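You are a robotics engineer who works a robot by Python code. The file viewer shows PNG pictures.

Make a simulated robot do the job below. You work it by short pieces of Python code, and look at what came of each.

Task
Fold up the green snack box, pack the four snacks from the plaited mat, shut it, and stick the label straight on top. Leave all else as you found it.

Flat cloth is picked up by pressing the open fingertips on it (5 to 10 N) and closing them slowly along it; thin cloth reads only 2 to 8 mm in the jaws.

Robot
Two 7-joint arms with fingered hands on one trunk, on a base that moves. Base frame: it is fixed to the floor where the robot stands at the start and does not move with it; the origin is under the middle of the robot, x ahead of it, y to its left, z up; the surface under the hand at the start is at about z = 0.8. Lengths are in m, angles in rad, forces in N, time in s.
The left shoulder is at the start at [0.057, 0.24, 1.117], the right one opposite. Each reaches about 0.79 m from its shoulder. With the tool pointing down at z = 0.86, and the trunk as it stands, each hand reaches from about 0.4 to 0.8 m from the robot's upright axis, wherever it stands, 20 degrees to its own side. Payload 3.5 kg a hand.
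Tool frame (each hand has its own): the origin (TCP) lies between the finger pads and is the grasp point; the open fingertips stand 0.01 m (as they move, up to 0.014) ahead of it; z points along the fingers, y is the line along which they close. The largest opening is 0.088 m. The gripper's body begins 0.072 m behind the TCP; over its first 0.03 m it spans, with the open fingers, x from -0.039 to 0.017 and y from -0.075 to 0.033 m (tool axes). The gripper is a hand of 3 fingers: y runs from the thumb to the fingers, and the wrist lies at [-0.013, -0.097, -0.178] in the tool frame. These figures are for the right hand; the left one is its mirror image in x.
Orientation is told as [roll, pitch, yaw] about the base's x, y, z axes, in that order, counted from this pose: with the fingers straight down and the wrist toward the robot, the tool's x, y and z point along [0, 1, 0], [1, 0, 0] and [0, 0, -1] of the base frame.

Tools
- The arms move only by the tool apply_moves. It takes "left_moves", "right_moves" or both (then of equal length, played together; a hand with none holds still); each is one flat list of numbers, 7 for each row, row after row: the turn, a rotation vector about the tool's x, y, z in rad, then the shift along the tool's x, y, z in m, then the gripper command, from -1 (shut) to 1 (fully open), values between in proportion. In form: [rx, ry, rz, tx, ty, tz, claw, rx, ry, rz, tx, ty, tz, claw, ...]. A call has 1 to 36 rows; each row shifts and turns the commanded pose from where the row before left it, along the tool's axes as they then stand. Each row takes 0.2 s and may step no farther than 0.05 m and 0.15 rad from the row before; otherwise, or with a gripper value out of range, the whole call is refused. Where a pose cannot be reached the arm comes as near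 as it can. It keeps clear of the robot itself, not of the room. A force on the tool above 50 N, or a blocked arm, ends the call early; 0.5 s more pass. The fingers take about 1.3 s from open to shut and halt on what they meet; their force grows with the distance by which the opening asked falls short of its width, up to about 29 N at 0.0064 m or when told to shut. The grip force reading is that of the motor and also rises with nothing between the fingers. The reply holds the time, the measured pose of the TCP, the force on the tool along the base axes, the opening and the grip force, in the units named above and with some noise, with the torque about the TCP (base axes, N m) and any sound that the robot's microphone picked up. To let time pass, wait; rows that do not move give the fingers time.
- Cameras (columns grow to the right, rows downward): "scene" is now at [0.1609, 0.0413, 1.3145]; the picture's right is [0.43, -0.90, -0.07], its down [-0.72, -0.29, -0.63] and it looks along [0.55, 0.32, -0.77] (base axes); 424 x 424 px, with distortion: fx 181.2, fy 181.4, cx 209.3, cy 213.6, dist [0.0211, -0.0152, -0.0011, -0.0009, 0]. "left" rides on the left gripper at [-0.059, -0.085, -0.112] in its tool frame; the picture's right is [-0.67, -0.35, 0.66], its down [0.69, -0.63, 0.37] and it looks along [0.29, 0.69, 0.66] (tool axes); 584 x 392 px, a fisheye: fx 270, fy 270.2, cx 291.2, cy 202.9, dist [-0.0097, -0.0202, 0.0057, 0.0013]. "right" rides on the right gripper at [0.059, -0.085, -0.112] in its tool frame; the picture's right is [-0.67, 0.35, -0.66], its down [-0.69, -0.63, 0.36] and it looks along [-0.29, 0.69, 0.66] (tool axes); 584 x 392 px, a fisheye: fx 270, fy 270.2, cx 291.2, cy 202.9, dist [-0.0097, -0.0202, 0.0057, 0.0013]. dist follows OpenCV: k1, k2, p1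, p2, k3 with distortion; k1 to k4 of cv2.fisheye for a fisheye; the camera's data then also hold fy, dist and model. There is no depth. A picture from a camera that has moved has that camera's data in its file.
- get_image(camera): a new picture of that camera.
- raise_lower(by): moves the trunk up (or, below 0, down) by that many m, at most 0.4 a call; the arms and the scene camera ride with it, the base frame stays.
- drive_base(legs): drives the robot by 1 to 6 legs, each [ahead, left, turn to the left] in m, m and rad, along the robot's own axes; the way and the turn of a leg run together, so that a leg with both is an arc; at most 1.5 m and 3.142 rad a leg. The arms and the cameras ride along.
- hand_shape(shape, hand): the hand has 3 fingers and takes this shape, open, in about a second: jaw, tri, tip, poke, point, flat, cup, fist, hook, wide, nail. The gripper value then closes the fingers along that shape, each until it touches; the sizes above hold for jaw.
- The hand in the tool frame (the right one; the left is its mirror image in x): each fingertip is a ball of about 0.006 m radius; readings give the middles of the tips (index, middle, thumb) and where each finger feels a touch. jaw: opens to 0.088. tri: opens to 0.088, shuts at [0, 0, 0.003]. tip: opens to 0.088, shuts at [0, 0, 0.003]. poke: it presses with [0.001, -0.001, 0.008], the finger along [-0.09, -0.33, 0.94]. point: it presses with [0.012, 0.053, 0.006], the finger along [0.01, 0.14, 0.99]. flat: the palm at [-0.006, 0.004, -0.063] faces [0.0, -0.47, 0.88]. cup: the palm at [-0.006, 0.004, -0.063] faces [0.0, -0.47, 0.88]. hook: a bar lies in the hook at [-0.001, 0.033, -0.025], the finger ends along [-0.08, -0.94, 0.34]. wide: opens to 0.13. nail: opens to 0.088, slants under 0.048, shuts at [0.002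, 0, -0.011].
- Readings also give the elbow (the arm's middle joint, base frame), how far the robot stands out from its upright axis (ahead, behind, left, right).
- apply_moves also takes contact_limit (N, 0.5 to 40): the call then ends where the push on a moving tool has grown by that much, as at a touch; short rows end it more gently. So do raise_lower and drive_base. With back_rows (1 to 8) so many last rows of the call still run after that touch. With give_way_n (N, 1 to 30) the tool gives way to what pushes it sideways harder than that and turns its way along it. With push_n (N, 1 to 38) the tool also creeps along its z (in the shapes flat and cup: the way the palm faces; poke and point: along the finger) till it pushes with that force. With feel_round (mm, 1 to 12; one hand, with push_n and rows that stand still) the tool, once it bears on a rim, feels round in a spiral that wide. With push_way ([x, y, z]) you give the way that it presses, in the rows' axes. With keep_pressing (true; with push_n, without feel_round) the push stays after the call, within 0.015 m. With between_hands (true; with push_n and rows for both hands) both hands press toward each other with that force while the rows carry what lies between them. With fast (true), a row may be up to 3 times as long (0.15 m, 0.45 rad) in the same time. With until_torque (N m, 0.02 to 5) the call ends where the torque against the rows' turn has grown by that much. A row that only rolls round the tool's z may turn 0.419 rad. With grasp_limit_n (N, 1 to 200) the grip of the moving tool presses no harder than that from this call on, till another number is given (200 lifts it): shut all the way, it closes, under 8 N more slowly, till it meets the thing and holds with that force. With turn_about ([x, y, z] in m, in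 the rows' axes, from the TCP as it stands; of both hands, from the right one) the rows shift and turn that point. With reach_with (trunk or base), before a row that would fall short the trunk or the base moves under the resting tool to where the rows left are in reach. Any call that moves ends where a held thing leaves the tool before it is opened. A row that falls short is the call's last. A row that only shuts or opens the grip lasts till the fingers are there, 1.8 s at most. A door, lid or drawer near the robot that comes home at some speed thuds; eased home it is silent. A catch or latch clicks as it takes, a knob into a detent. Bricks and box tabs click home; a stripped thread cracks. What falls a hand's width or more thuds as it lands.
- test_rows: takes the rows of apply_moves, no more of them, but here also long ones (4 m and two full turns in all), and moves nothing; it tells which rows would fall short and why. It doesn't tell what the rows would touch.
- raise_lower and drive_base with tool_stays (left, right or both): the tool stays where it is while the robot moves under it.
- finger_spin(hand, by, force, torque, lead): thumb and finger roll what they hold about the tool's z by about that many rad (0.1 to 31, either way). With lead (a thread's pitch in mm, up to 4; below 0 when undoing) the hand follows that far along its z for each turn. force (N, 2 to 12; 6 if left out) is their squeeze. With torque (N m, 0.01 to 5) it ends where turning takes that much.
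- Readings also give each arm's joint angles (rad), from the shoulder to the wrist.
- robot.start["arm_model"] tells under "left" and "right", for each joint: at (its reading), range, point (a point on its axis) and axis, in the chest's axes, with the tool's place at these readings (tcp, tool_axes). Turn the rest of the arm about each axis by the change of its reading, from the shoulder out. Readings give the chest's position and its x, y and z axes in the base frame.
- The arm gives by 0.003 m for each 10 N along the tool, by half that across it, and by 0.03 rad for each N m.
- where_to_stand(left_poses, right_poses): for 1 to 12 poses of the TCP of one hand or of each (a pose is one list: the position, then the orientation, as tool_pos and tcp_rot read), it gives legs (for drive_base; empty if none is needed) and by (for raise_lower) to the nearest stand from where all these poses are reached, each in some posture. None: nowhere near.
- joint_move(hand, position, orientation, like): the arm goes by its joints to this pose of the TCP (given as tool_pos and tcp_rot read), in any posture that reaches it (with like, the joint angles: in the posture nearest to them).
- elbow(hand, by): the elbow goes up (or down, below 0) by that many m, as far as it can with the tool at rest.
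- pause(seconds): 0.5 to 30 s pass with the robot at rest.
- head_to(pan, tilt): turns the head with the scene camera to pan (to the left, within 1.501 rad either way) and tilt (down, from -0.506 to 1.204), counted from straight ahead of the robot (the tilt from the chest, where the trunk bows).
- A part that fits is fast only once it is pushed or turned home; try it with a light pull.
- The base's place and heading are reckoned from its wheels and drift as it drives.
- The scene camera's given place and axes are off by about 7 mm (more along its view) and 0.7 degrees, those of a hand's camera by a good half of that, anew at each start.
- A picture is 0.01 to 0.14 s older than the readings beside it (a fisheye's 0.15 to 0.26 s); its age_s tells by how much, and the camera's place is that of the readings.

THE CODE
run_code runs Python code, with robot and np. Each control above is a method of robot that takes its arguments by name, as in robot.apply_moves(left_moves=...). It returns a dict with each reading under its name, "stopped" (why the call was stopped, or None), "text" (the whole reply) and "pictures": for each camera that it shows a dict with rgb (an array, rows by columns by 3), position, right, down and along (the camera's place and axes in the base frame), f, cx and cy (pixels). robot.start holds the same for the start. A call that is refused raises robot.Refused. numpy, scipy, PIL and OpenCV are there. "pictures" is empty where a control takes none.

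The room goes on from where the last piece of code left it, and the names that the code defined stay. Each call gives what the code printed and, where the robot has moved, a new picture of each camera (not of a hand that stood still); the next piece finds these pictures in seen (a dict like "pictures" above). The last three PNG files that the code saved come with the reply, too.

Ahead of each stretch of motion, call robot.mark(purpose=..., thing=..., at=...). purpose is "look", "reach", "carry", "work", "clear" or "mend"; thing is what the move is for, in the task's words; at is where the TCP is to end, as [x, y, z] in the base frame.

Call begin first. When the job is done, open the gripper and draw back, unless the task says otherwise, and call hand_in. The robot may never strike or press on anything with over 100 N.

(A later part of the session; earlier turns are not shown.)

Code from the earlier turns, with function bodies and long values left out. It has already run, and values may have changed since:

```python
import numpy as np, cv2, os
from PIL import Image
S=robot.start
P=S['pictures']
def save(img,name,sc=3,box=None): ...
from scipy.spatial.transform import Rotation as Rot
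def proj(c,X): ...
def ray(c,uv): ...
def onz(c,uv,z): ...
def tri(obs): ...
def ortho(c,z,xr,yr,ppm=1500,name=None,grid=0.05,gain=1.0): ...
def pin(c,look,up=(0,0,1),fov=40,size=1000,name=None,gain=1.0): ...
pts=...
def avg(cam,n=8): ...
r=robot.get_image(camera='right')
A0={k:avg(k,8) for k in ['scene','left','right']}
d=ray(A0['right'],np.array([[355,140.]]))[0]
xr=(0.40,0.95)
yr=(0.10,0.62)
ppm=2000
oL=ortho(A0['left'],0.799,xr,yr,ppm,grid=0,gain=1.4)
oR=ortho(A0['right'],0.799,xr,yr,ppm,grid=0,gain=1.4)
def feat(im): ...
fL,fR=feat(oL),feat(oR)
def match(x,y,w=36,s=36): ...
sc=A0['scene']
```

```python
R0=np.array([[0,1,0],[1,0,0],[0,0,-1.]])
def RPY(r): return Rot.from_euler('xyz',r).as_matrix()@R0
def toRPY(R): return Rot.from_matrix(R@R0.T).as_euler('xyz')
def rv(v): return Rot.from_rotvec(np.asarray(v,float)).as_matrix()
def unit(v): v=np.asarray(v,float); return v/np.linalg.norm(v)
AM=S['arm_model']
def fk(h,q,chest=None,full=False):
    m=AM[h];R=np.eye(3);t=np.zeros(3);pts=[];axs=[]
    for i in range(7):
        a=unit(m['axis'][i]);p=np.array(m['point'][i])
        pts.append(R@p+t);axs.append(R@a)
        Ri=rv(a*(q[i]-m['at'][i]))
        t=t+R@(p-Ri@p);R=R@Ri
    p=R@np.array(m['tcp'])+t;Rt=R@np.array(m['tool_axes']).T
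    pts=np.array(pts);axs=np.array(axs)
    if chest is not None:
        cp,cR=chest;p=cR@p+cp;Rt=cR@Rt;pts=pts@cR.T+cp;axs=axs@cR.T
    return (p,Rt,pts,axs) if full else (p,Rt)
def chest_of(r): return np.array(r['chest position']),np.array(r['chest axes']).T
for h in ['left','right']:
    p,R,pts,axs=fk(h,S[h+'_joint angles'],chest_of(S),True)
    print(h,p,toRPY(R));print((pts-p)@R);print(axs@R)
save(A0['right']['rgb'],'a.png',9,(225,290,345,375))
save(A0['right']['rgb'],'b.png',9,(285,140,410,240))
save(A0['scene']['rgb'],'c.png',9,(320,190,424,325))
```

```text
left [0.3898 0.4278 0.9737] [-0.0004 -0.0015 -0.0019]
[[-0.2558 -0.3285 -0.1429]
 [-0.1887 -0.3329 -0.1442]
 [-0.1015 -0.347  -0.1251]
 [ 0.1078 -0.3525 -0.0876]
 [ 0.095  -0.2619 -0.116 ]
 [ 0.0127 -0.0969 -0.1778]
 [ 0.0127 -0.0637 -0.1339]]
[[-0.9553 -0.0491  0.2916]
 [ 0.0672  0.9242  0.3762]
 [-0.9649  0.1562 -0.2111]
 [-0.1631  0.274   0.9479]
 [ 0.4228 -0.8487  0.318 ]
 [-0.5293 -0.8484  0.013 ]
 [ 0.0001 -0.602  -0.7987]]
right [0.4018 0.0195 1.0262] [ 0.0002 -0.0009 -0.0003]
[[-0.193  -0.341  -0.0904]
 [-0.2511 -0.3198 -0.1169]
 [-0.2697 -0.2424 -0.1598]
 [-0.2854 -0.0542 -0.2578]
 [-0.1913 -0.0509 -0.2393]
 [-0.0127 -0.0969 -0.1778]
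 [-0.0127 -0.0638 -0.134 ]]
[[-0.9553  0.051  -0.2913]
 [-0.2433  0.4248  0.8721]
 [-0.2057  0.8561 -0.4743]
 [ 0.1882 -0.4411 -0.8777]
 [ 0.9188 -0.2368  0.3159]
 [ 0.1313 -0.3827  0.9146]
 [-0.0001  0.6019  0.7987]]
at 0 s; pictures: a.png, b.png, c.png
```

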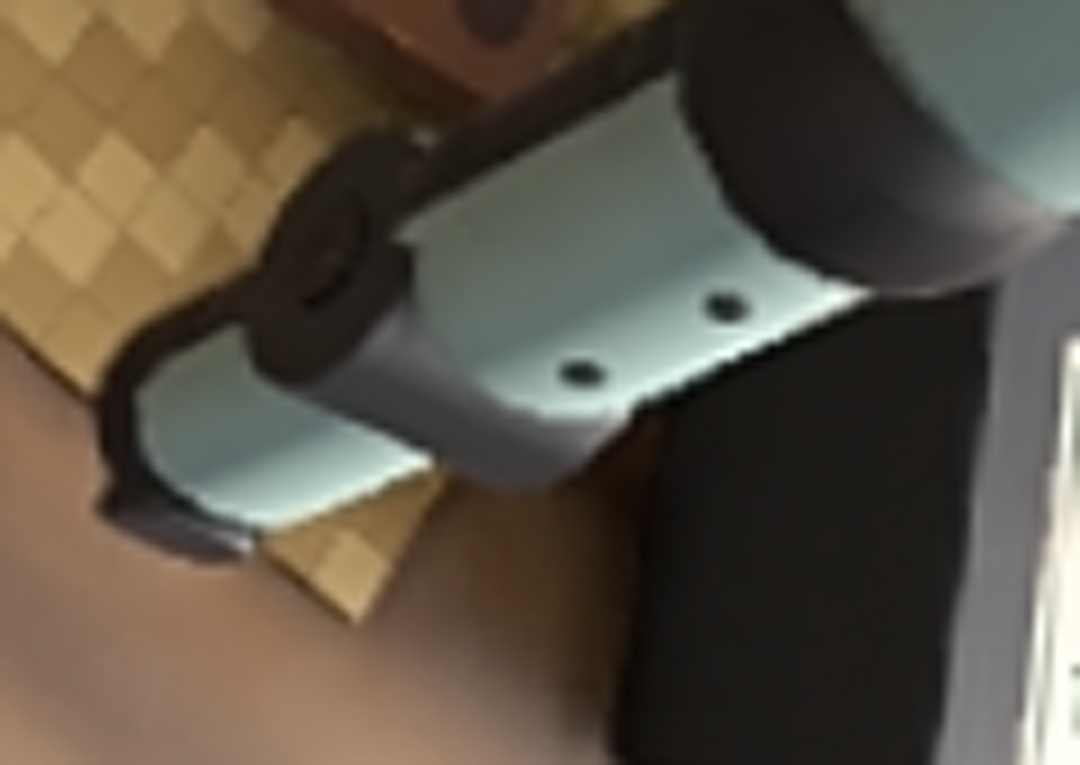

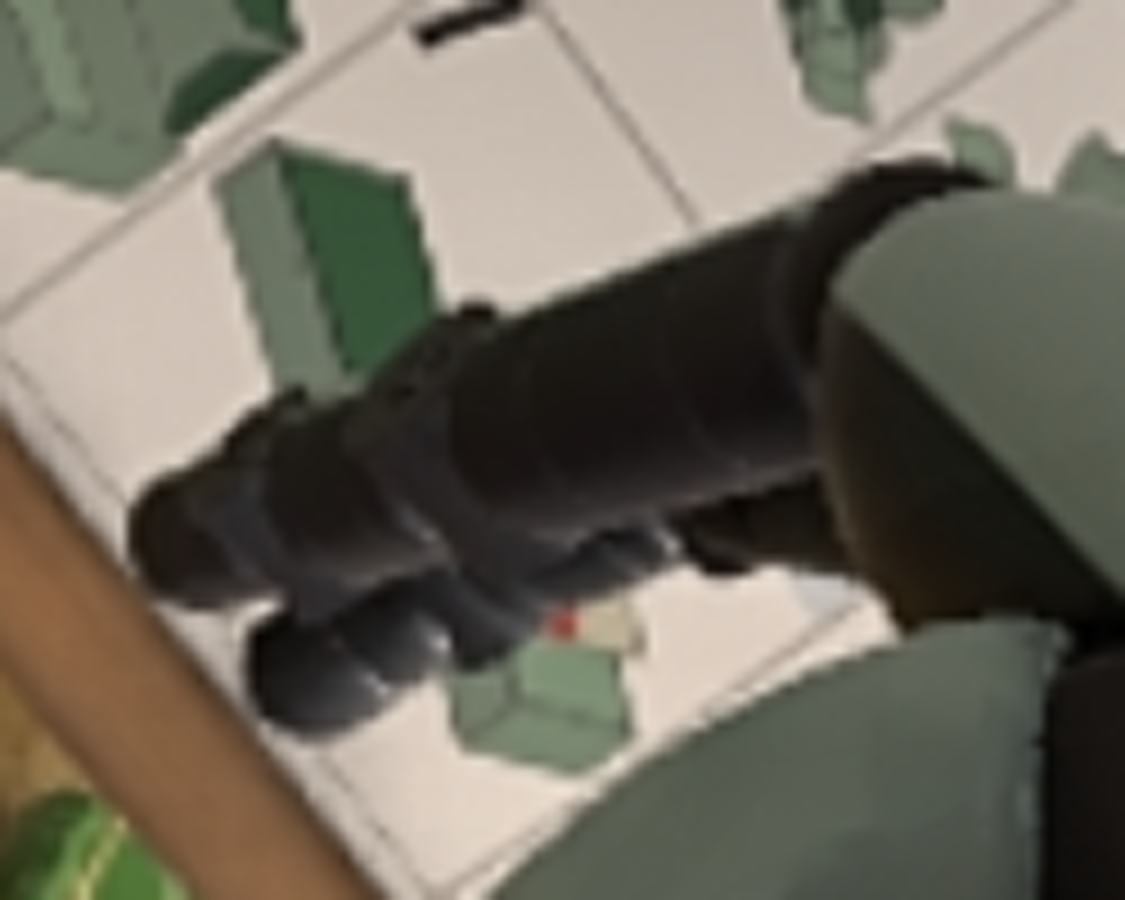

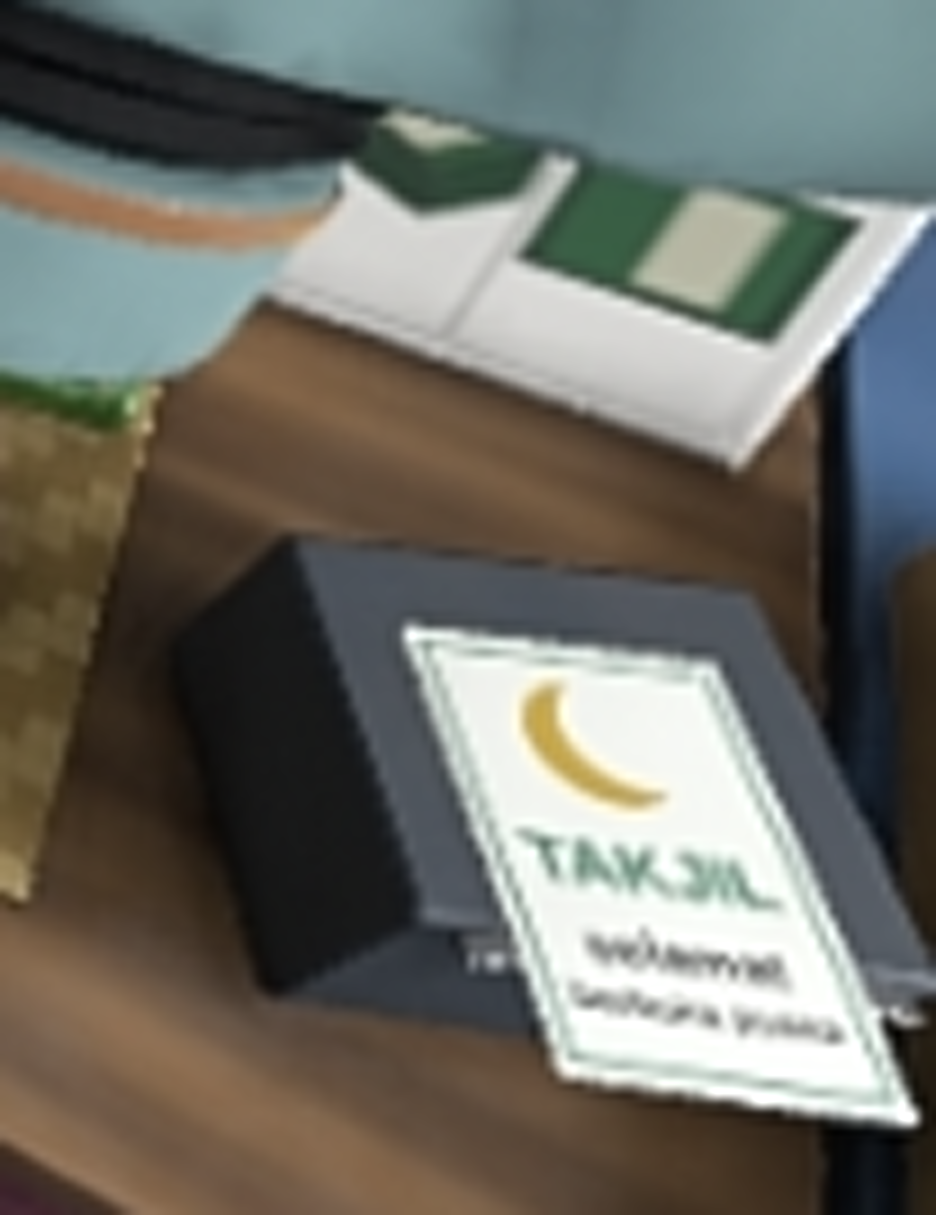

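```python
robot.mark(purpose="reach",thing="green snack box",at=[0.46,0.39,1.02])
r=robot.drive_base(legs=[[0.06,0.37,0.0]])
print(r['text'])
r=robot.head_to(pan=-0.15,tilt=0.8)
last=r
print(r['text'])
```

```text
time: 3.0
left_tool_pos: [0.4492, 0.7948, 0.9705]
left_tcp_rot: [-0.001, 0.002, 0.006]
left_contact_force: [-0.8, 0.0, -1.5]
left_moment: [0.02, 0.02, -0.01]
left_opening: 0.0877
left_gripper_force: 0.1
left_shape: jaw
left_fingertips: [[-0.0052, 0.0498, 0.0013], [0.0092, 0.0507, 0.003], [0.0, -0.0496, 0.0011]]
left_joint angles: [-0.223, 1.323, 0.642, 2.224, 1.728, -1.562, 0.915]
left_elbow: [0.0922, 0.8997, 1.0614]
right_tool_pos: [0.4628, 0.3867, 1.0237]
right_tcp_rot: [-0.001, 0.002, 0.004]
right_contact_force: [-0.1, 0.0, 0.2]
right_moment: [0.01, 0.0, -0.01]
right_opening: 0.0874
right_gripper_force: 0.0
right_shape: jaw
right_fingertips: [[0.005, 0.0488, 0.0012], [-0.0092, 0.0506, 0.0033], [0.0002, -0.0502, 0.0018]]
right_joint angles: [2.176, 0.689, -1.513, 2.145, -2.351, 1.759, -1.723]
right_elbow: [0.41, 0.1002, 1.2832]
trunk travel left (down, up): [-0.2, 0.255]
robot x, y, heading: [0.0598, 0.3634, 0.005]
stands out: [0.468, 0.237, 0.606, 0.33]
chest position: [0.0843, 0.366, 1.1215]
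chest axes: [[0.9849, 0.0057, -0.1733], [-0.0061, 1.0, -0.0016], [0.1733, 0.0026, 0.9849]]
head pan, tilt: [0.45, 0.728]
time: 4.4
left_tool_pos: [0.4492, 0.795, 0.9703]
left_tcp_rot: [-0.001, 0.002, 0.006]
left_contact_force: [-0.4, -0.1, 0.5]
left_moment: [0.03, -0.01, 0.04]
left_opening: 0.0877
left_gripper_force: 0.0
left_shape: jaw
left_fingertips: [[-0.0052, 0.0498, 0.0013], [0.0092, 0.0507, 0.003], [0.0, -0.0496, 0.0011]]
left_joint angles: [-0.223, 1.323, 0.642, 2.222, 1.728, -1.562, 0.913]
left_elbow: [0.0914, 0.9022, 1.0617]
right_tool_pos: [0.4627, 0.3869, 1.0236]
right_tcp_rot: [-0.001, 0.002, 0.004]
right_contact_force: [0.5, -0.2, 0.2]
right_moment: [-0.01, -0.01, 0.01]
right_opening: 0.0874
right_gripper_force: 0.1
right_shape: jaw
right_fingertips: [[0.005, 0.0488, 0.0012], [-0.0092, 0.0506, 0.0033], [0.0002, -0.0502, 0.0018]]
right_joint angles: [2.176, 0.688, -1.513, 2.143, -2.351, 1.759, -1.723]
right_elbow: [0.41, 0.1002, 1.2832]
trunk travel left (down, up): [-0.2, 0.255]
robot x, y, heading: [0.0598, 0.3633, 0.005]
stands out: [0.468, 0.237, 0.606, 0.33]
chest position: [0.0842, 0.3659, 1.1215]
chest axes: [[0.9849, 0.0057, -0.1733], [-0.0061, 1.0, -0.0016], [0.1733, 0.0026, 0.9849]]
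head pan, tilt: [-0.152, 0.801]
at 4 s; pictures: scene, right, left
```

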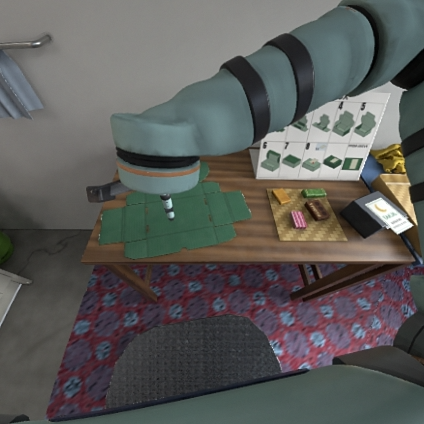

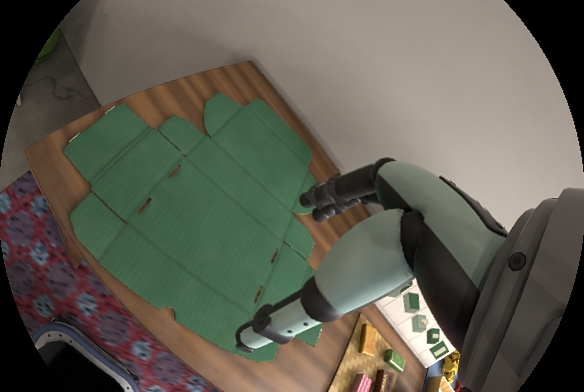

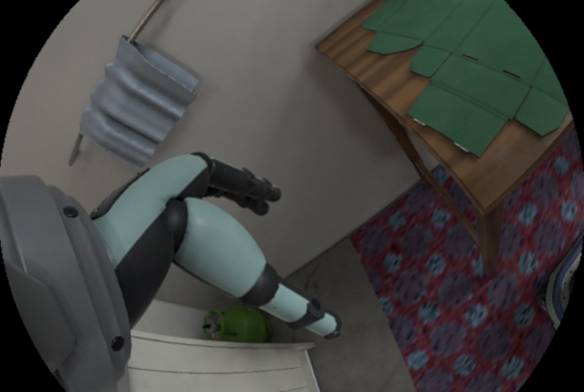

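```python
A1={k:avg(k,8) for k in ['scene','left','right']}
ortho(A1['right'],0.797,(0.38,0.95),(0.10,0.72),2000,'or.png',gain=1.4)
d=ray(A1['scene'],np.array([[322,135.]]))[0]
pin(A1['scene'],A1['scene']['position']+d,fov=36,size=1300,name='board.png',gain=1.1);
ortho(A1['left'],0.797,(0.38,0.95),(0.3,0.72),2000,'ol.png',gain=1.6);
```

```text
at 4 s; pictures: or.png, board.png, ol.png
```

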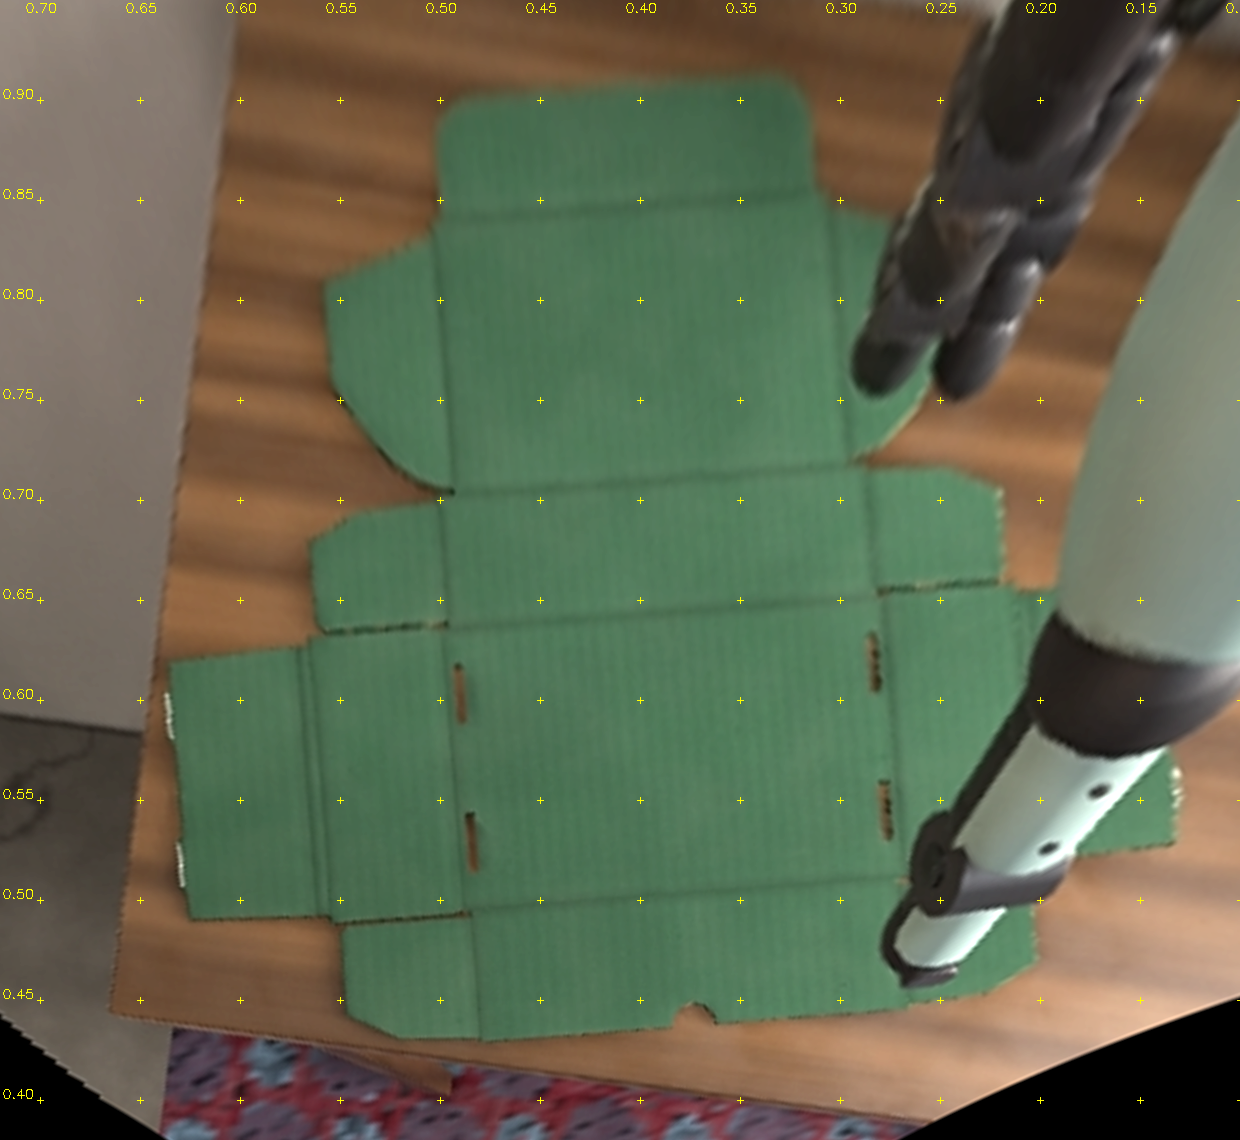

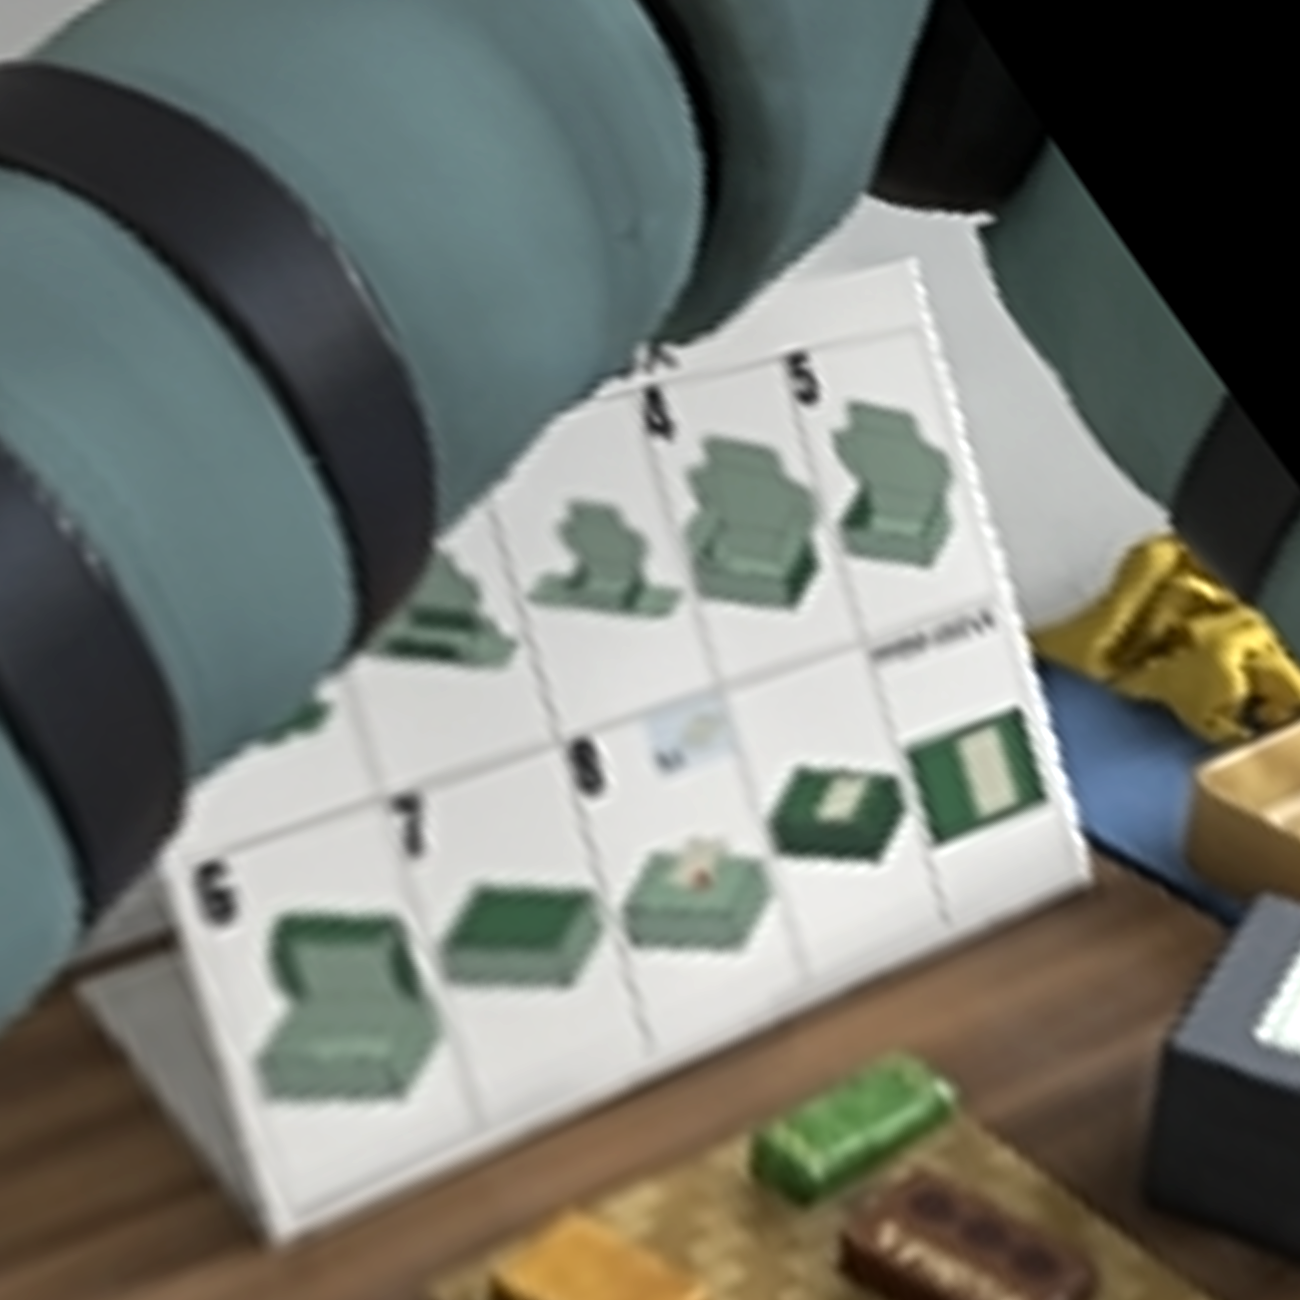

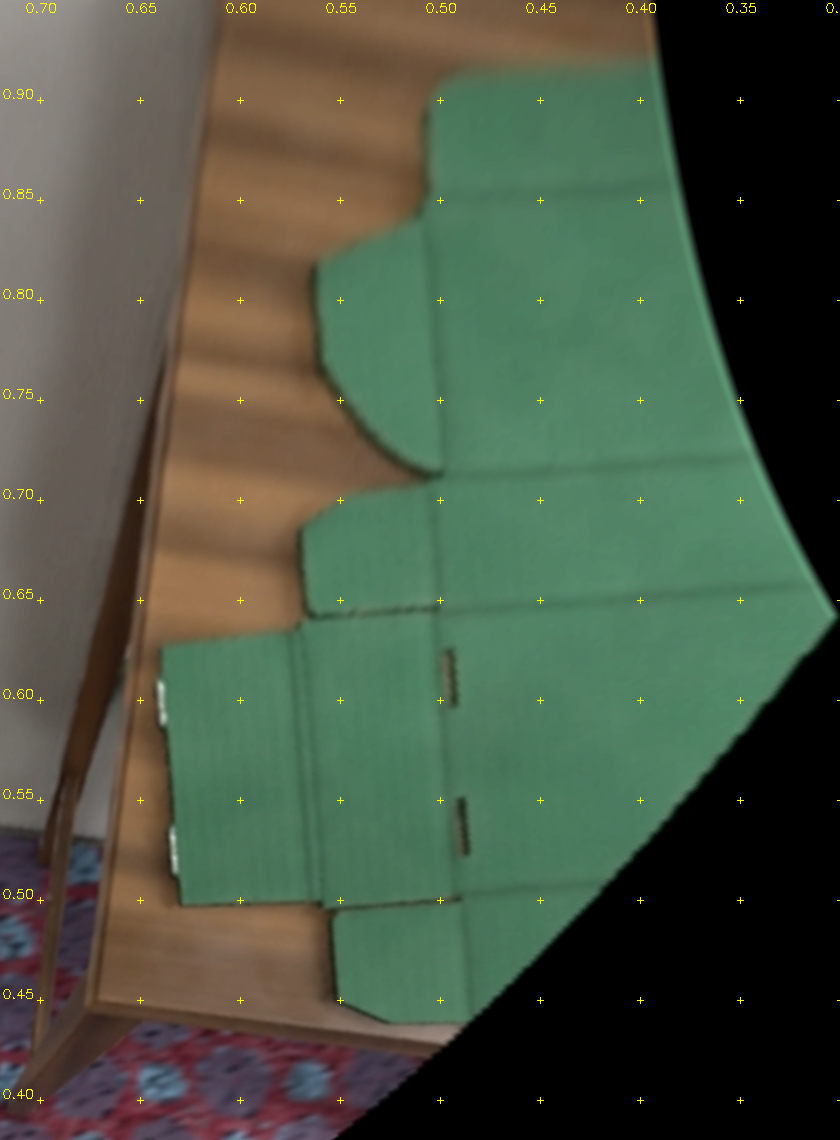

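```python
from scipy.optimize import least_squares
def camR(c): return np.stack([c['right'],c['down'],c['along']],1)
def corr(c,e):
    R=camR(c);c2=dict(c);c2['position']=c['position']+R@e[:3];R2=R@rv(e[3:6])
    c2['right'],c2['down'],c2['along']=R2.T;return c2
def odo(c,o):
    Rz=rv([0,0,o[2]]);c2=dict(c);c0=np.array([0.0,0.0,0])
    c2['position']=Rz@(c['position']-c0)+c0+[o[0],o[1],0]
    for k in['right','down','along']:c2[k]=Rz@c[k]
    return c2
xr=(0.36,0.97);yr=(0.06,0.72);ppm=2000;Z0=0.797
def F(c): return feat(ortho(c,Z0,xr,yr,ppm,grid=0,gain=1.3))
fr=F(A1['right'])
cand=[(463,911),(442,629),(879,592),(460,692),(472,841),(874,662),(885,810),(695,1003),(190,917),(169,663),(312,540),(326,283),(452,490),(342,924),(349,1016),(1001,488),(1002,580),(852,458),(815,192),(438,222),(482,1040),(400,1038),(945,468),(333,383),(300,646),(447,105),(800,80)]
cand=[(0.95-r/2000,0.72-c/2000) for c,r in cand]
views=[('right',1,A1['right']),('left',1,A1['left']),('scene',1,A1['scene']),('right',0,A0['right']),('left',0,A0['left']),('scene',0,A0['scene'])]
OBS=[]
for vi,(nm,st,c) in enumerate(views):
    f=F(c);out=[]
    for j,(x,y) in enumerate(cand):
        r_=int(round((xr[1]-x)*ppm));c_=int(round((yr[1]-y)*ppm));w=30;s=40
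        if min(r_,c_)-w-s<0: continue
        t=fr[r_-w:r_+w,c_-w:c_+w];I=f[r_-w-s:r_+w+s,c_-w-s:c_+w+s]
        m=cv2.matchTemplate(I,t,cv2.TM_CCOEFF_NORMED);_,mx,_,loc=cv2.minMaxLoc(m)
        dx=-(loc[1]-s)/ppm;dy=-(loc[0]-s)/ppm
        if mx>0.8: out.append((j,dx,dy,mx))
    o=np.array(out);med=np.median(o[:,1:3],0);ok=np.linalg.norm(o[:,1:3]-med,axis=1)<0.006
    print(nm,st,len(o),ok.sum(),med)
    for j,dx,dy,mx in o[ok]:
        j=int(j);OBS.append((vi,j,proj(c,[cand[j][0]+dx,cand[j][1]+dy,Z0])))
idx={'right':0,'left':1,'scene':2}
def resid(p,zfix=None):
    E=p[:18].reshape(3,6);o=p[18:21];z=p[21];X=p[22:].reshape(-1,2);res=[]
    cs=[corr(c,E[idx[nm]]) for nm,st,c in views];cs=[c if v[1]==1 else odo(c,o) for c,v in zip(cs,views)]
    for vi,j,uv in OBS: res+=list((proj(cs[vi],[X[j,0],X[j,1],z])-uv)/0.4)
    sg=np.array([[.0025]*3+[.004]*3]*2+[[.004,.004,.007]+[.007]*3])
    res+=list((E/sg).ravel());res+=list(o/[.01,.01,.01]);res+=list(((X-cand)/0.05).ravel())
    if zfix: res.append((z-zfix)/0.0003)
    return np.array(res)
p0=np.r_[np.zeros(21),Z0,np.array(cand).ravel()]
sol=least_squares(resid,p0,loss='soft_l1',x_scale=0.001)
print(sol.x[:18].reshape(3,6),sol.x[18:22],np.sqrt(np.mean(sol.fun[:2*len(OBS)]**2))*0.4)
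print((sol.x[22:].reshape(-1,2)-cand).mean(0))
print(np.sqrt(np.diag(np.linalg.inv(sol.jac.T@sol.jac)))[:24])
```

```text
right 1 27 27 [0. 0.]
left 1 16 14 [0.0085 0.0045]
scene 1 17 14 [0.005 0.011]
right 0 14 13 [0.0033 0.0065]
left 0 16 16 [0.0097 0.0115]
scene 0 12 10 [-0.005   0.0155]
[[-0.0006 -0.0045  0.0038  0.0014 -0.0001 -0.0028]
 [ 0.0024 -0.0018 -0.0015 -0.0016  0.0049  0.0012]
 [ 0.0055  0.0015 -0.0077  0.0053  0.0078 -0.0036]] [ 0.001  -0.0069  0.0051  0.7982] 0.1789334648133949
[0.0035 0.0027]
[0.002  0.0024 0.0024 0.0024 0.0024 0.0022 0.0029 0.0021 0.0025 0.0024 0.0026 0.0023 0.0041 0.0029 0.0026 0.0036 0.005  0.0032 0.0016 0.0031 0.0022 0.0037
 0.0028 0.0022]
at 4 s; pictures: none, as the robot has not moved
```

```python
EC={k:sol.x[:18].reshape(3,6)[i] for k,i in idx.items()}
def CC(c,k): return corr(c,EC[k])
def pose(r,h): return np.array(r[h+'_tool_pos']),RPY(r[h+'_tcp_rot'])
def tipsW(r,h):
    p,R=pose(r,h);return p+np.array(r[h+'_fingertips'])@R.T
def zoomtips(c,k,r,h,name=None):
    ims=[]
    for T in [tipsW(r,h)[:2],tipsW(r,h)[2:]]:
        uv=proj(c,T).mean(0);x0,y0=int(uv[0])-30,int(uv[1])-30;sc=10
        im=cv2.resize(np.clip(c['rgb'][y0:y0+60,x0:x0+60]*1.6,0,255).astype(np.uint8),None,fx=sc,fy=sc,interpolation=cv2.INTER_CUBIC)
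        for cc,col in [(c,(255,255,0)),(CC(c,k),(255,0,0))]:
            for t in T:
                u=(proj(cc,t)-[x0,y0]+.5)*sc;rad=0.006/np.linalg.norm(t-c['position'])*c['f']*sc
                cv2.circle(im,tuple(int(a) for a in u),int(rad),col,1)
        ims.append(im)
    return np.hstack(ims)
Image.fromarray(np.vstack([zoomtips(A1['right'],'right',last,'right'),zoomtips(A1['left'],'left',last,'left')])).save('t.png')
def borth(c,B,w,ur,vr,ppm=2500,name=None,gain=1.4,grid=0.02):
    Bp,BR=B
    c2=dict(c);c2['position']=BR.T@(c['position']-Bp)
    for k in['right','down','along']:c2[k]=BR.T@c[k]
    return ortho(c2,w,ur,vr,ppm,name,grid,gain)
ZT=0.7982
cr=CC(A1['right'],'right')
cor=[onz(cr,proj(A1['right'],[0.95-r_/2000,0.72-c_/2000,Z0]),ZT) for c_,r_ in [(463,911),(903,878),(879,592),(442,629)]]
cor=np.array(cor);print(cor)
ctr=cor.mean(0);dv=cor[0]-cor[1]+cor[3]-cor[2];yaw=np.arctan2(-dv[0],dv[1]);print(ctr,np.degrees(yaw))
B=(ctr,rv([0,0,yaw]))
borth(cr,B,0,(-0.15,0.35),(-0.14,0.27),2800,'b.png',grid=0.02);
```

```text
[[0.4988 0.4905 0.7982]
 [0.5159 0.272  0.7982]
 [0.6579 0.2843 0.7982]
 [0.6387 0.5013 0.7982]]
[0.5778 0.387  0.7982] 4.7696219497479015
at 4 s; pictures: t.png, b.png
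```

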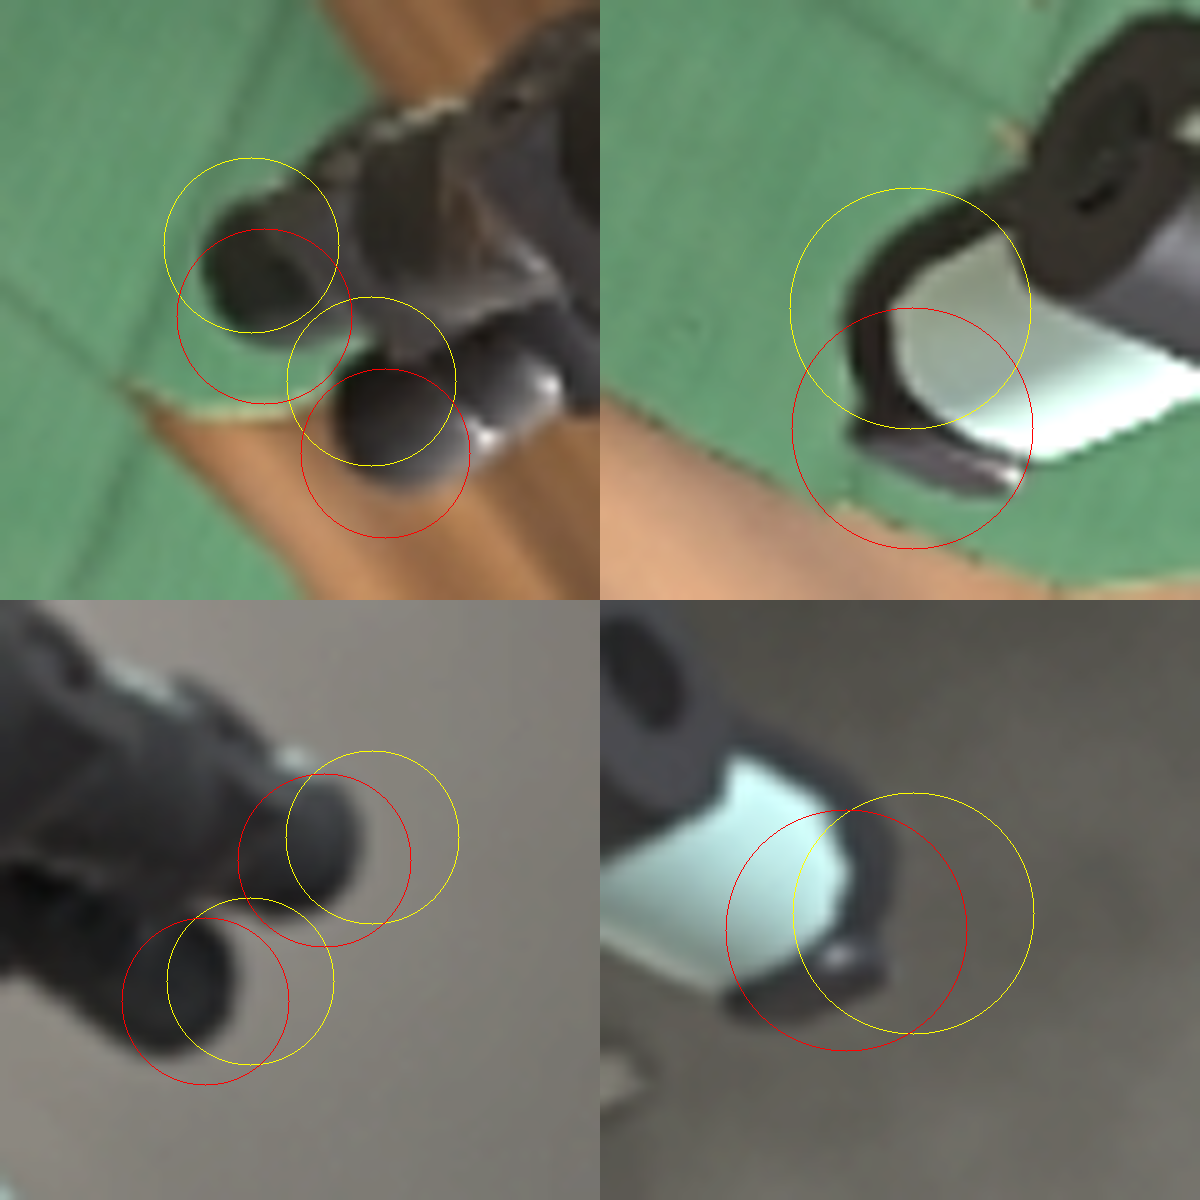

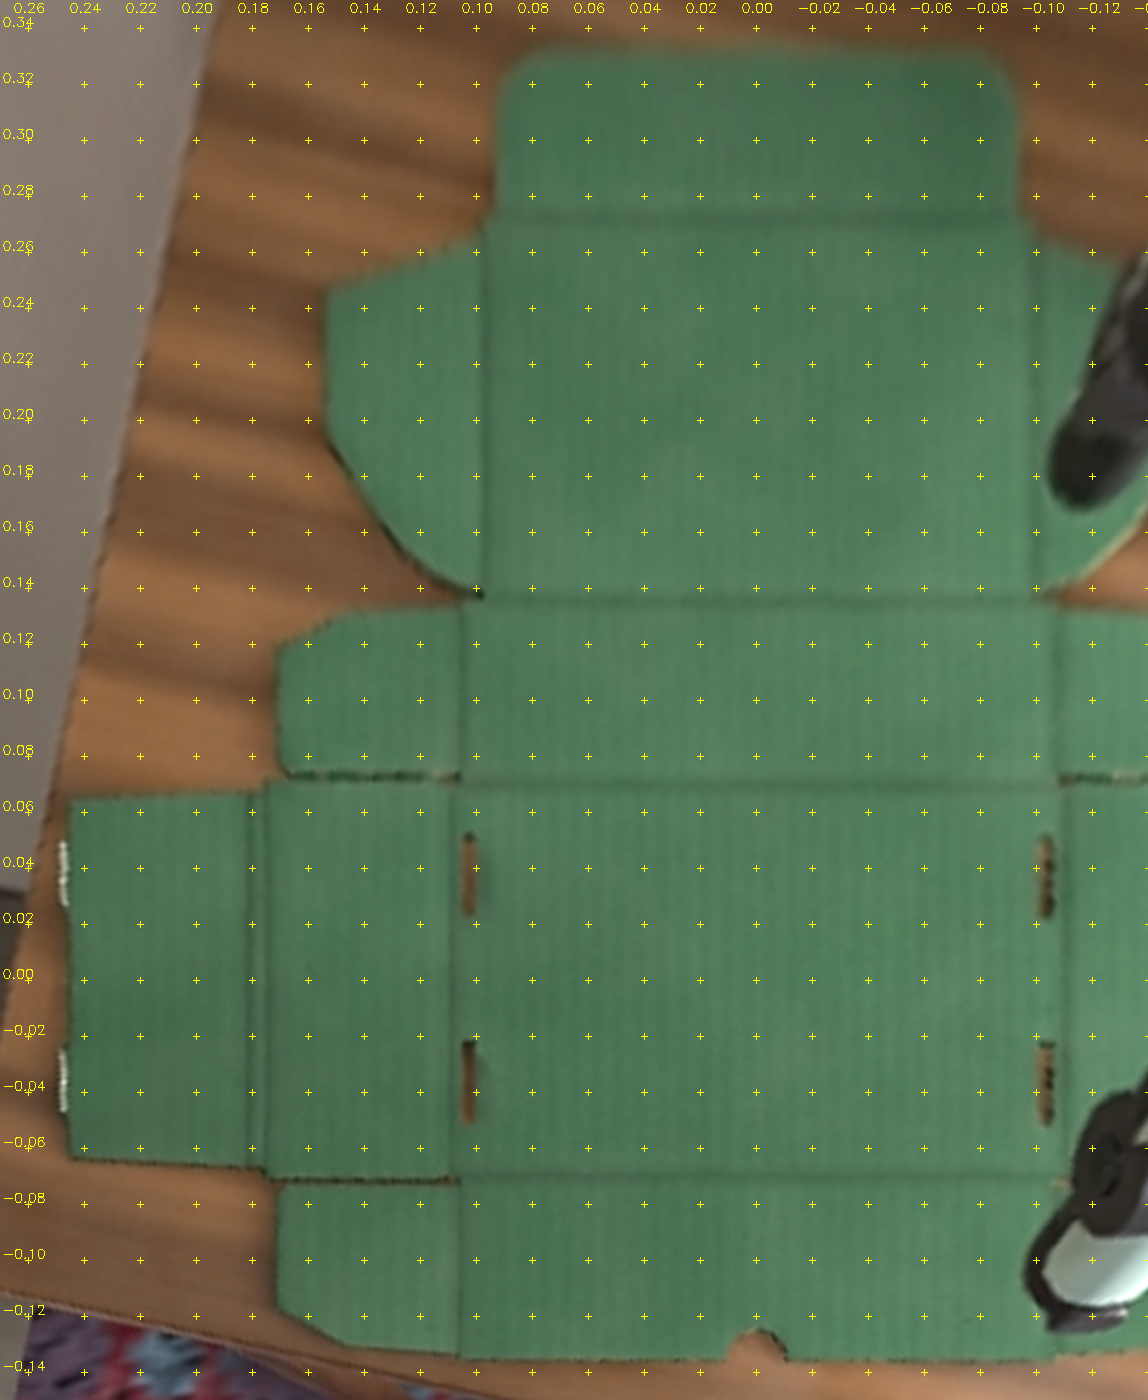

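```python
from scipy.spatial.transform import Slerp
from scipy.interpolate import PchipInterpolator
D=np.radians
def Rx(a):return rv([D(a),0,0])
def Ry(a):return rv([0,D(a),0])
def Rz(a):return rv([0,0,D(a)])
def BW(q): return B[0]+B[1]@np.asarray(q,float)
def WB(p): return (np.asarray(p,float)-B[0])@B[1]
def HR(psi,tilt=0,roll=0): return B[1]@Rz(psi)@Rx(roll)@Ry(-tilt)@R0
def G(op): return float(np.clip(op/0.088*2-1,-1,1))
def at(q,R,off=(0,0,0)): return BW(q)-R@np.asarray(off,float)
CMD={h:[*pose(last,h),1.0] for h in['left','right']}
def ang(Ra,Rb): return np.linalg.norm(Rot.from_matrix(Ra.T@Rb).as_rotvec())
def dense(h,wps,smooth=True,n=600,start=None):
    W=[tuple(start or CMD[h])]+list(wps)
    s=[0]
    for a,b in zip(W[:-1],W[1:]): s.append(s[-1]+max(np.linalg.norm(b[0]-a[0]),ang(a[1],b[1])*0.25,abs(b[2]-a[2])*0.01,1e-5))
    s=np.array(s);t=np.linspace(0,s[-1],n)
    Pp=np.array([w[0] for w in W])
    P_=PchipInterpolator(s,Pp)(t) if smooth and len(W)>2 else np.stack([np.interp(t,s,Pp[:,i]) for i in range(3)],1)
    R_=Slerp(s,Rot.from_matrix([w[1] for w in W]))(t)
    return P_,R_,np.interp(t,s,[w[2] for w in W])
def plan(L=None,R=None,v=0.04,w=0.13,smooth=True,ease=True,nmin=1):
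    Ds={h:dense(h,x,smooth) for h,x in(('left',L),('right',R)) if x}
    cost={}
    for h,(P_,R_,g) in Ds.items():
        dc=np.maximum(np.linalg.norm(np.diff(P_,axis=0),axis=1)/v,(R_[:-1].inv()*R_[1:]).magnitude()/w)+1e-9
        cost[h]=np.r_[0,np.cumsum(dc)]
    tot=max(c[-1] for c in cost.values());n=max(nmin,int(np.ceil(tot)))
    wt=np.ones(n)
    if ease and n>=3: wt=np.r_[0.4,wt[1:],0.55,0.25] ; wt=wt if wt.sum()>=tot else np.r_[0.4,np.ones(n),0.55,0.25]
    fr_=np.cumsum(wt)/wt.sum();out={}
    for h,(P_,R_,g) in Ds.items():
        ii=np.interp(fr_*cost[h][-1],cost[h],np.arange(len(P_)));sl=Slerp(np.arange(len(P_)),R_)
        out[h]=[(np.array([np.interp(i,np.arange(len(P_)),P_[:,k]) for k in range(3)]),sl(min(i,len(P_)-1)).as_matrix(),float(np.interp(i,np.arange(len(P_)),g))) for i in ii]
    return out
def rows(h,seq,start=None):
    p,R,_=start or CMD[h];o=[]
    for p2,R2,g in seq:
        o+=list(Rot.from_matrix(R.T@R2).as_rotvec())+list(R.T@(p2-p))+[float(np.clip(g,-1,1))];p,R=p2,R2
    return [float(x) for x in o]
def test(pl):
    r=robot.test_rows(**{h+'_moves':rows(h,s) for h,s in pl.items()});print(r['text']);return r
def brief(r,hs=('left','right')):
    print('t',r['time'],'stopped:',r['stopped'],{k:v for k,v in r.items() if 'sound' in k or 'heard' in k})
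    for h in hs:
        p,R=pose(r,h)
        print(' ',h,'tcpB',WB(p),'err',np.round((p-CMD[h][0])*1000,1),round(ang(R,CMD[h][1]),3),'F',np.round(np.array(r[h+'_contact_force'])@B[1],1),'open',r[h+'_opening'],r[h+'_gripper_force'],'elbow',r[h+'_elbow'])
        print('    tipsB',np.round(WB(tipsW(r,h)),4).tolist(),'q',r[h+'_joint angles'])
    for ln in r['text'].split('\n'):
        if not any(ln.startswith(a) for a in('time','left_tool','left_tcp','left_contact_force:','left_moment','left_open','left_grip','left_shape','left_fingertips','left_joint','left_elbow','right_tool','right_tcp','right_contact_force:','right_moment','right_open','right_grip','right_shape','right_fingertips','right_joint','right_elbow','trunk travel','robot x','stands out','chest','head pan')): print('   >',ln)
def sync(r,h): CMD[h][0],CMD[h][1]=pose(r,h)
def run(pl,quiet=False,**kw):
    global last
    n=len(next(iter(pl.values())))
    for i in range(0,n,36):
        part={h:s[i:i+36] for h,s in pl.items()}
        r=robot.apply_moves(**{h+'_moves':rows(h,s) for h,s in part.items()},**kw);last=r
        for h,s in part.items(): CMD[h]=list(s[-1])
        if r['stopped'] or 'push_n' in kw or 'give_way_n' in kw:
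            for h in part: sync(r,h)
        if r['stopped']: break
    if not quiet: brief(r,tuple(pl))
    return r
def go(L=None,R=None,v=0.04,w=0.13,smooth=True,ease=True,nmin=1,quiet=False,**kw): return run(plan(L,R,v,w,smooth,ease,nmin),quiet,**kw)
def hold(h,n=1,g=None): return [(CMD[h][0].copy(),CMD[h][1].copy(),CMD[h][2] if g is None else g)]*n
RL=HR(-35);pL=at((-0.03,0.045,0.009),RL)
def pz(p,R): return list(map(float,p))+list(map(float,toRPY(R)))
for psi,tilt,q in [(45,20,(0.16,-0.14,0.006)),(55,20,(0.17,-0.147,0.006)),(55,35,(0.17,-0.147,0.006))]:
    RR=HR(psi,tilt);pR=at(q,RR,(0,-0.02,-0.008))
    print(psi,tilt,robot.where_to_stand(left_poses=[pz(pL,RL)],right_poses=[pz(pR,RR)])['text'])
    test(plan(L=[(pL+[0,0,0.03],RL,0.1)],R=[(pR+[0,0,0.06],RR,0),(pR,RR,0)]))
```

```text
45 20 legs: []
by: -0.2
right hand would fall short: row 10, 11, 12 (row 10: joint 7 at its end (1 is at the shoulder); short by 0.021 m and 0.07 rad; another posture of the arm reaches the last pose; with reach_with the robot looks for a place from which the rows are in reach)
left fingertips at the last pose, as now bent (base frame): [[0.583, 0.4, 0.838], [0.591, 0.412, 0.837], [0.5, 0.455, 0.839]]
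right fingertips at the last pose, as now bent (base frame): [[0.79, 0.317, 0.821], [0.801, 0.309, 0.82], [0.733, 0.242, 0.788]]
55 20 legs: []
by: -0.2
right hand would fall short: row 9, 10, 11, 12 (row 9: joint 7 at its end (1 is at the shoulder); short by 0.029 m and 0.105 rad; the last pose is in reach with the trunk moved by -0.1 m; with reach_with the robot looks for a place from which the rows are in reach)
left fingertips at the last pose, as now bent (base frame): [[0.583, 0.4, 0.838], [0.591, 0.412, 0.837], [0.5, 0.455, 0.839]]
right fingertips at the last pose, as now bent (base frame): [[0.79, 0.317, 0.821], [0.803, 0.311, 0.82], [0.748, 0.233, 0.788]]
55 35 legs: []
by: -0.2
right hand would fall short: row 10, 11, 12 (row 10: joint 7 at its end (1 is at the shoulder); short by 0.028 m and 0.122 rad; the last pose is in reach with the trunk moved by -0.1 m; with reach_with the robot looks for a place from which the rows are in reach)
left fingertips at the last pose, as now bent (base frame): [[0.583, 0.401, 0.838], [0.591, 0.412, 0.837], [0.5, 0.455, 0.839]]
right fingertips at the last pose, as now bent (base frame): [[0.787, 0.311, 0.838], [0.8, 0.306, 0.838], [0.75, 0.238, 0.782]]
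at 4 s; pictures: scene
```

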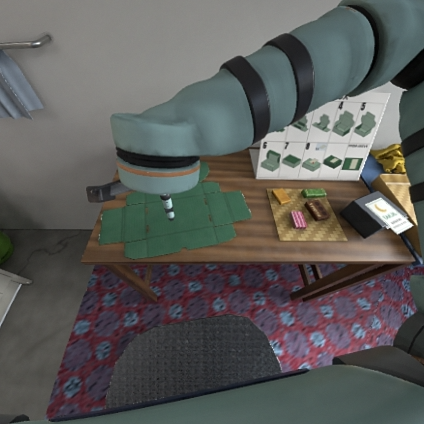

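```python
LIM=np.array(AM['left']['range'])
def ik(h,p,R,q0,chest,sw=None,it=60):
    q=np.array(q0,float)
    for i in range(it):
        pp,RR,pts,axs=fk(h,q,chest,True)
        e=np.r_[p-pp,Rot.from_matrix(R@RR.T).as_rotvec()*0.2]
        J=np.vstack([np.cross(axs,pp-pts).T,axs.T*0.2])
        if sw is not None:
            s0=swivel(h,pts);g=np.array([(swivel(h,fk(h,q+np.eye(7)[k]*1e-4,chest,True)[2])-s0)/1e-4 if k<4 else 0 for k in range(7)])
            J=np.vstack([J,g*0.05]);e=np.r_[e,((sw-s0+np.pi)%(2*np.pi)-np.pi)*0.05]
        if np.linalg.norm(e)<2e-4:break
        dq=J.T@np.linalg.solve(J@J.T+1e-4*np.eye(len(e)),e);dq*=min(1,0.4/np.abs(dq).max())
        q+=dq;q[3]=max(q[3],0.05)
    return q,np.linalg.norm(e[:6]),pts
def swivel(h,pts):
    s,e,w=pts[1],pts[3],pts[5];a=unit(w-s);dn=np.array([0,0,-1.]);dn=unit(dn-a*(a@dn));sd=np.cross(dn,a)*(1 if h=='right' else -1)
    return np.arctan2((e-s)@sd,(e-s)@dn)
CH=chest_of(last)
for h in['left','right']: print(h,np.degrees(swivel(h,fk(h,last[h+'_joint angles'],CH,True)[2])))
def scan(h,p,R,name='',sws=(30,60,90,120),chest=None):
    q=np.array(last[h+'_joint angles']);print(name)
    for s in sws:
        q2,e,pts=ik(h,p,R,q,chest or CH,D(s))
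        q2=(q2+np.pi)%(2*np.pi)-np.pi
        print('  sw',s,'e%.3f'%e,np.round(q2,2),'elb',np.round(pts[3],2),'wr',np.round(pts[5],2),'OK' if e<1e-3 and np.all((q2>LIM[:,0])&(q2<LIM[:,1])) else '')
```

```text
left 72.44040367148605
right 116.8537653489103
at 4 s; pictures: none, as the robot has not moved
```

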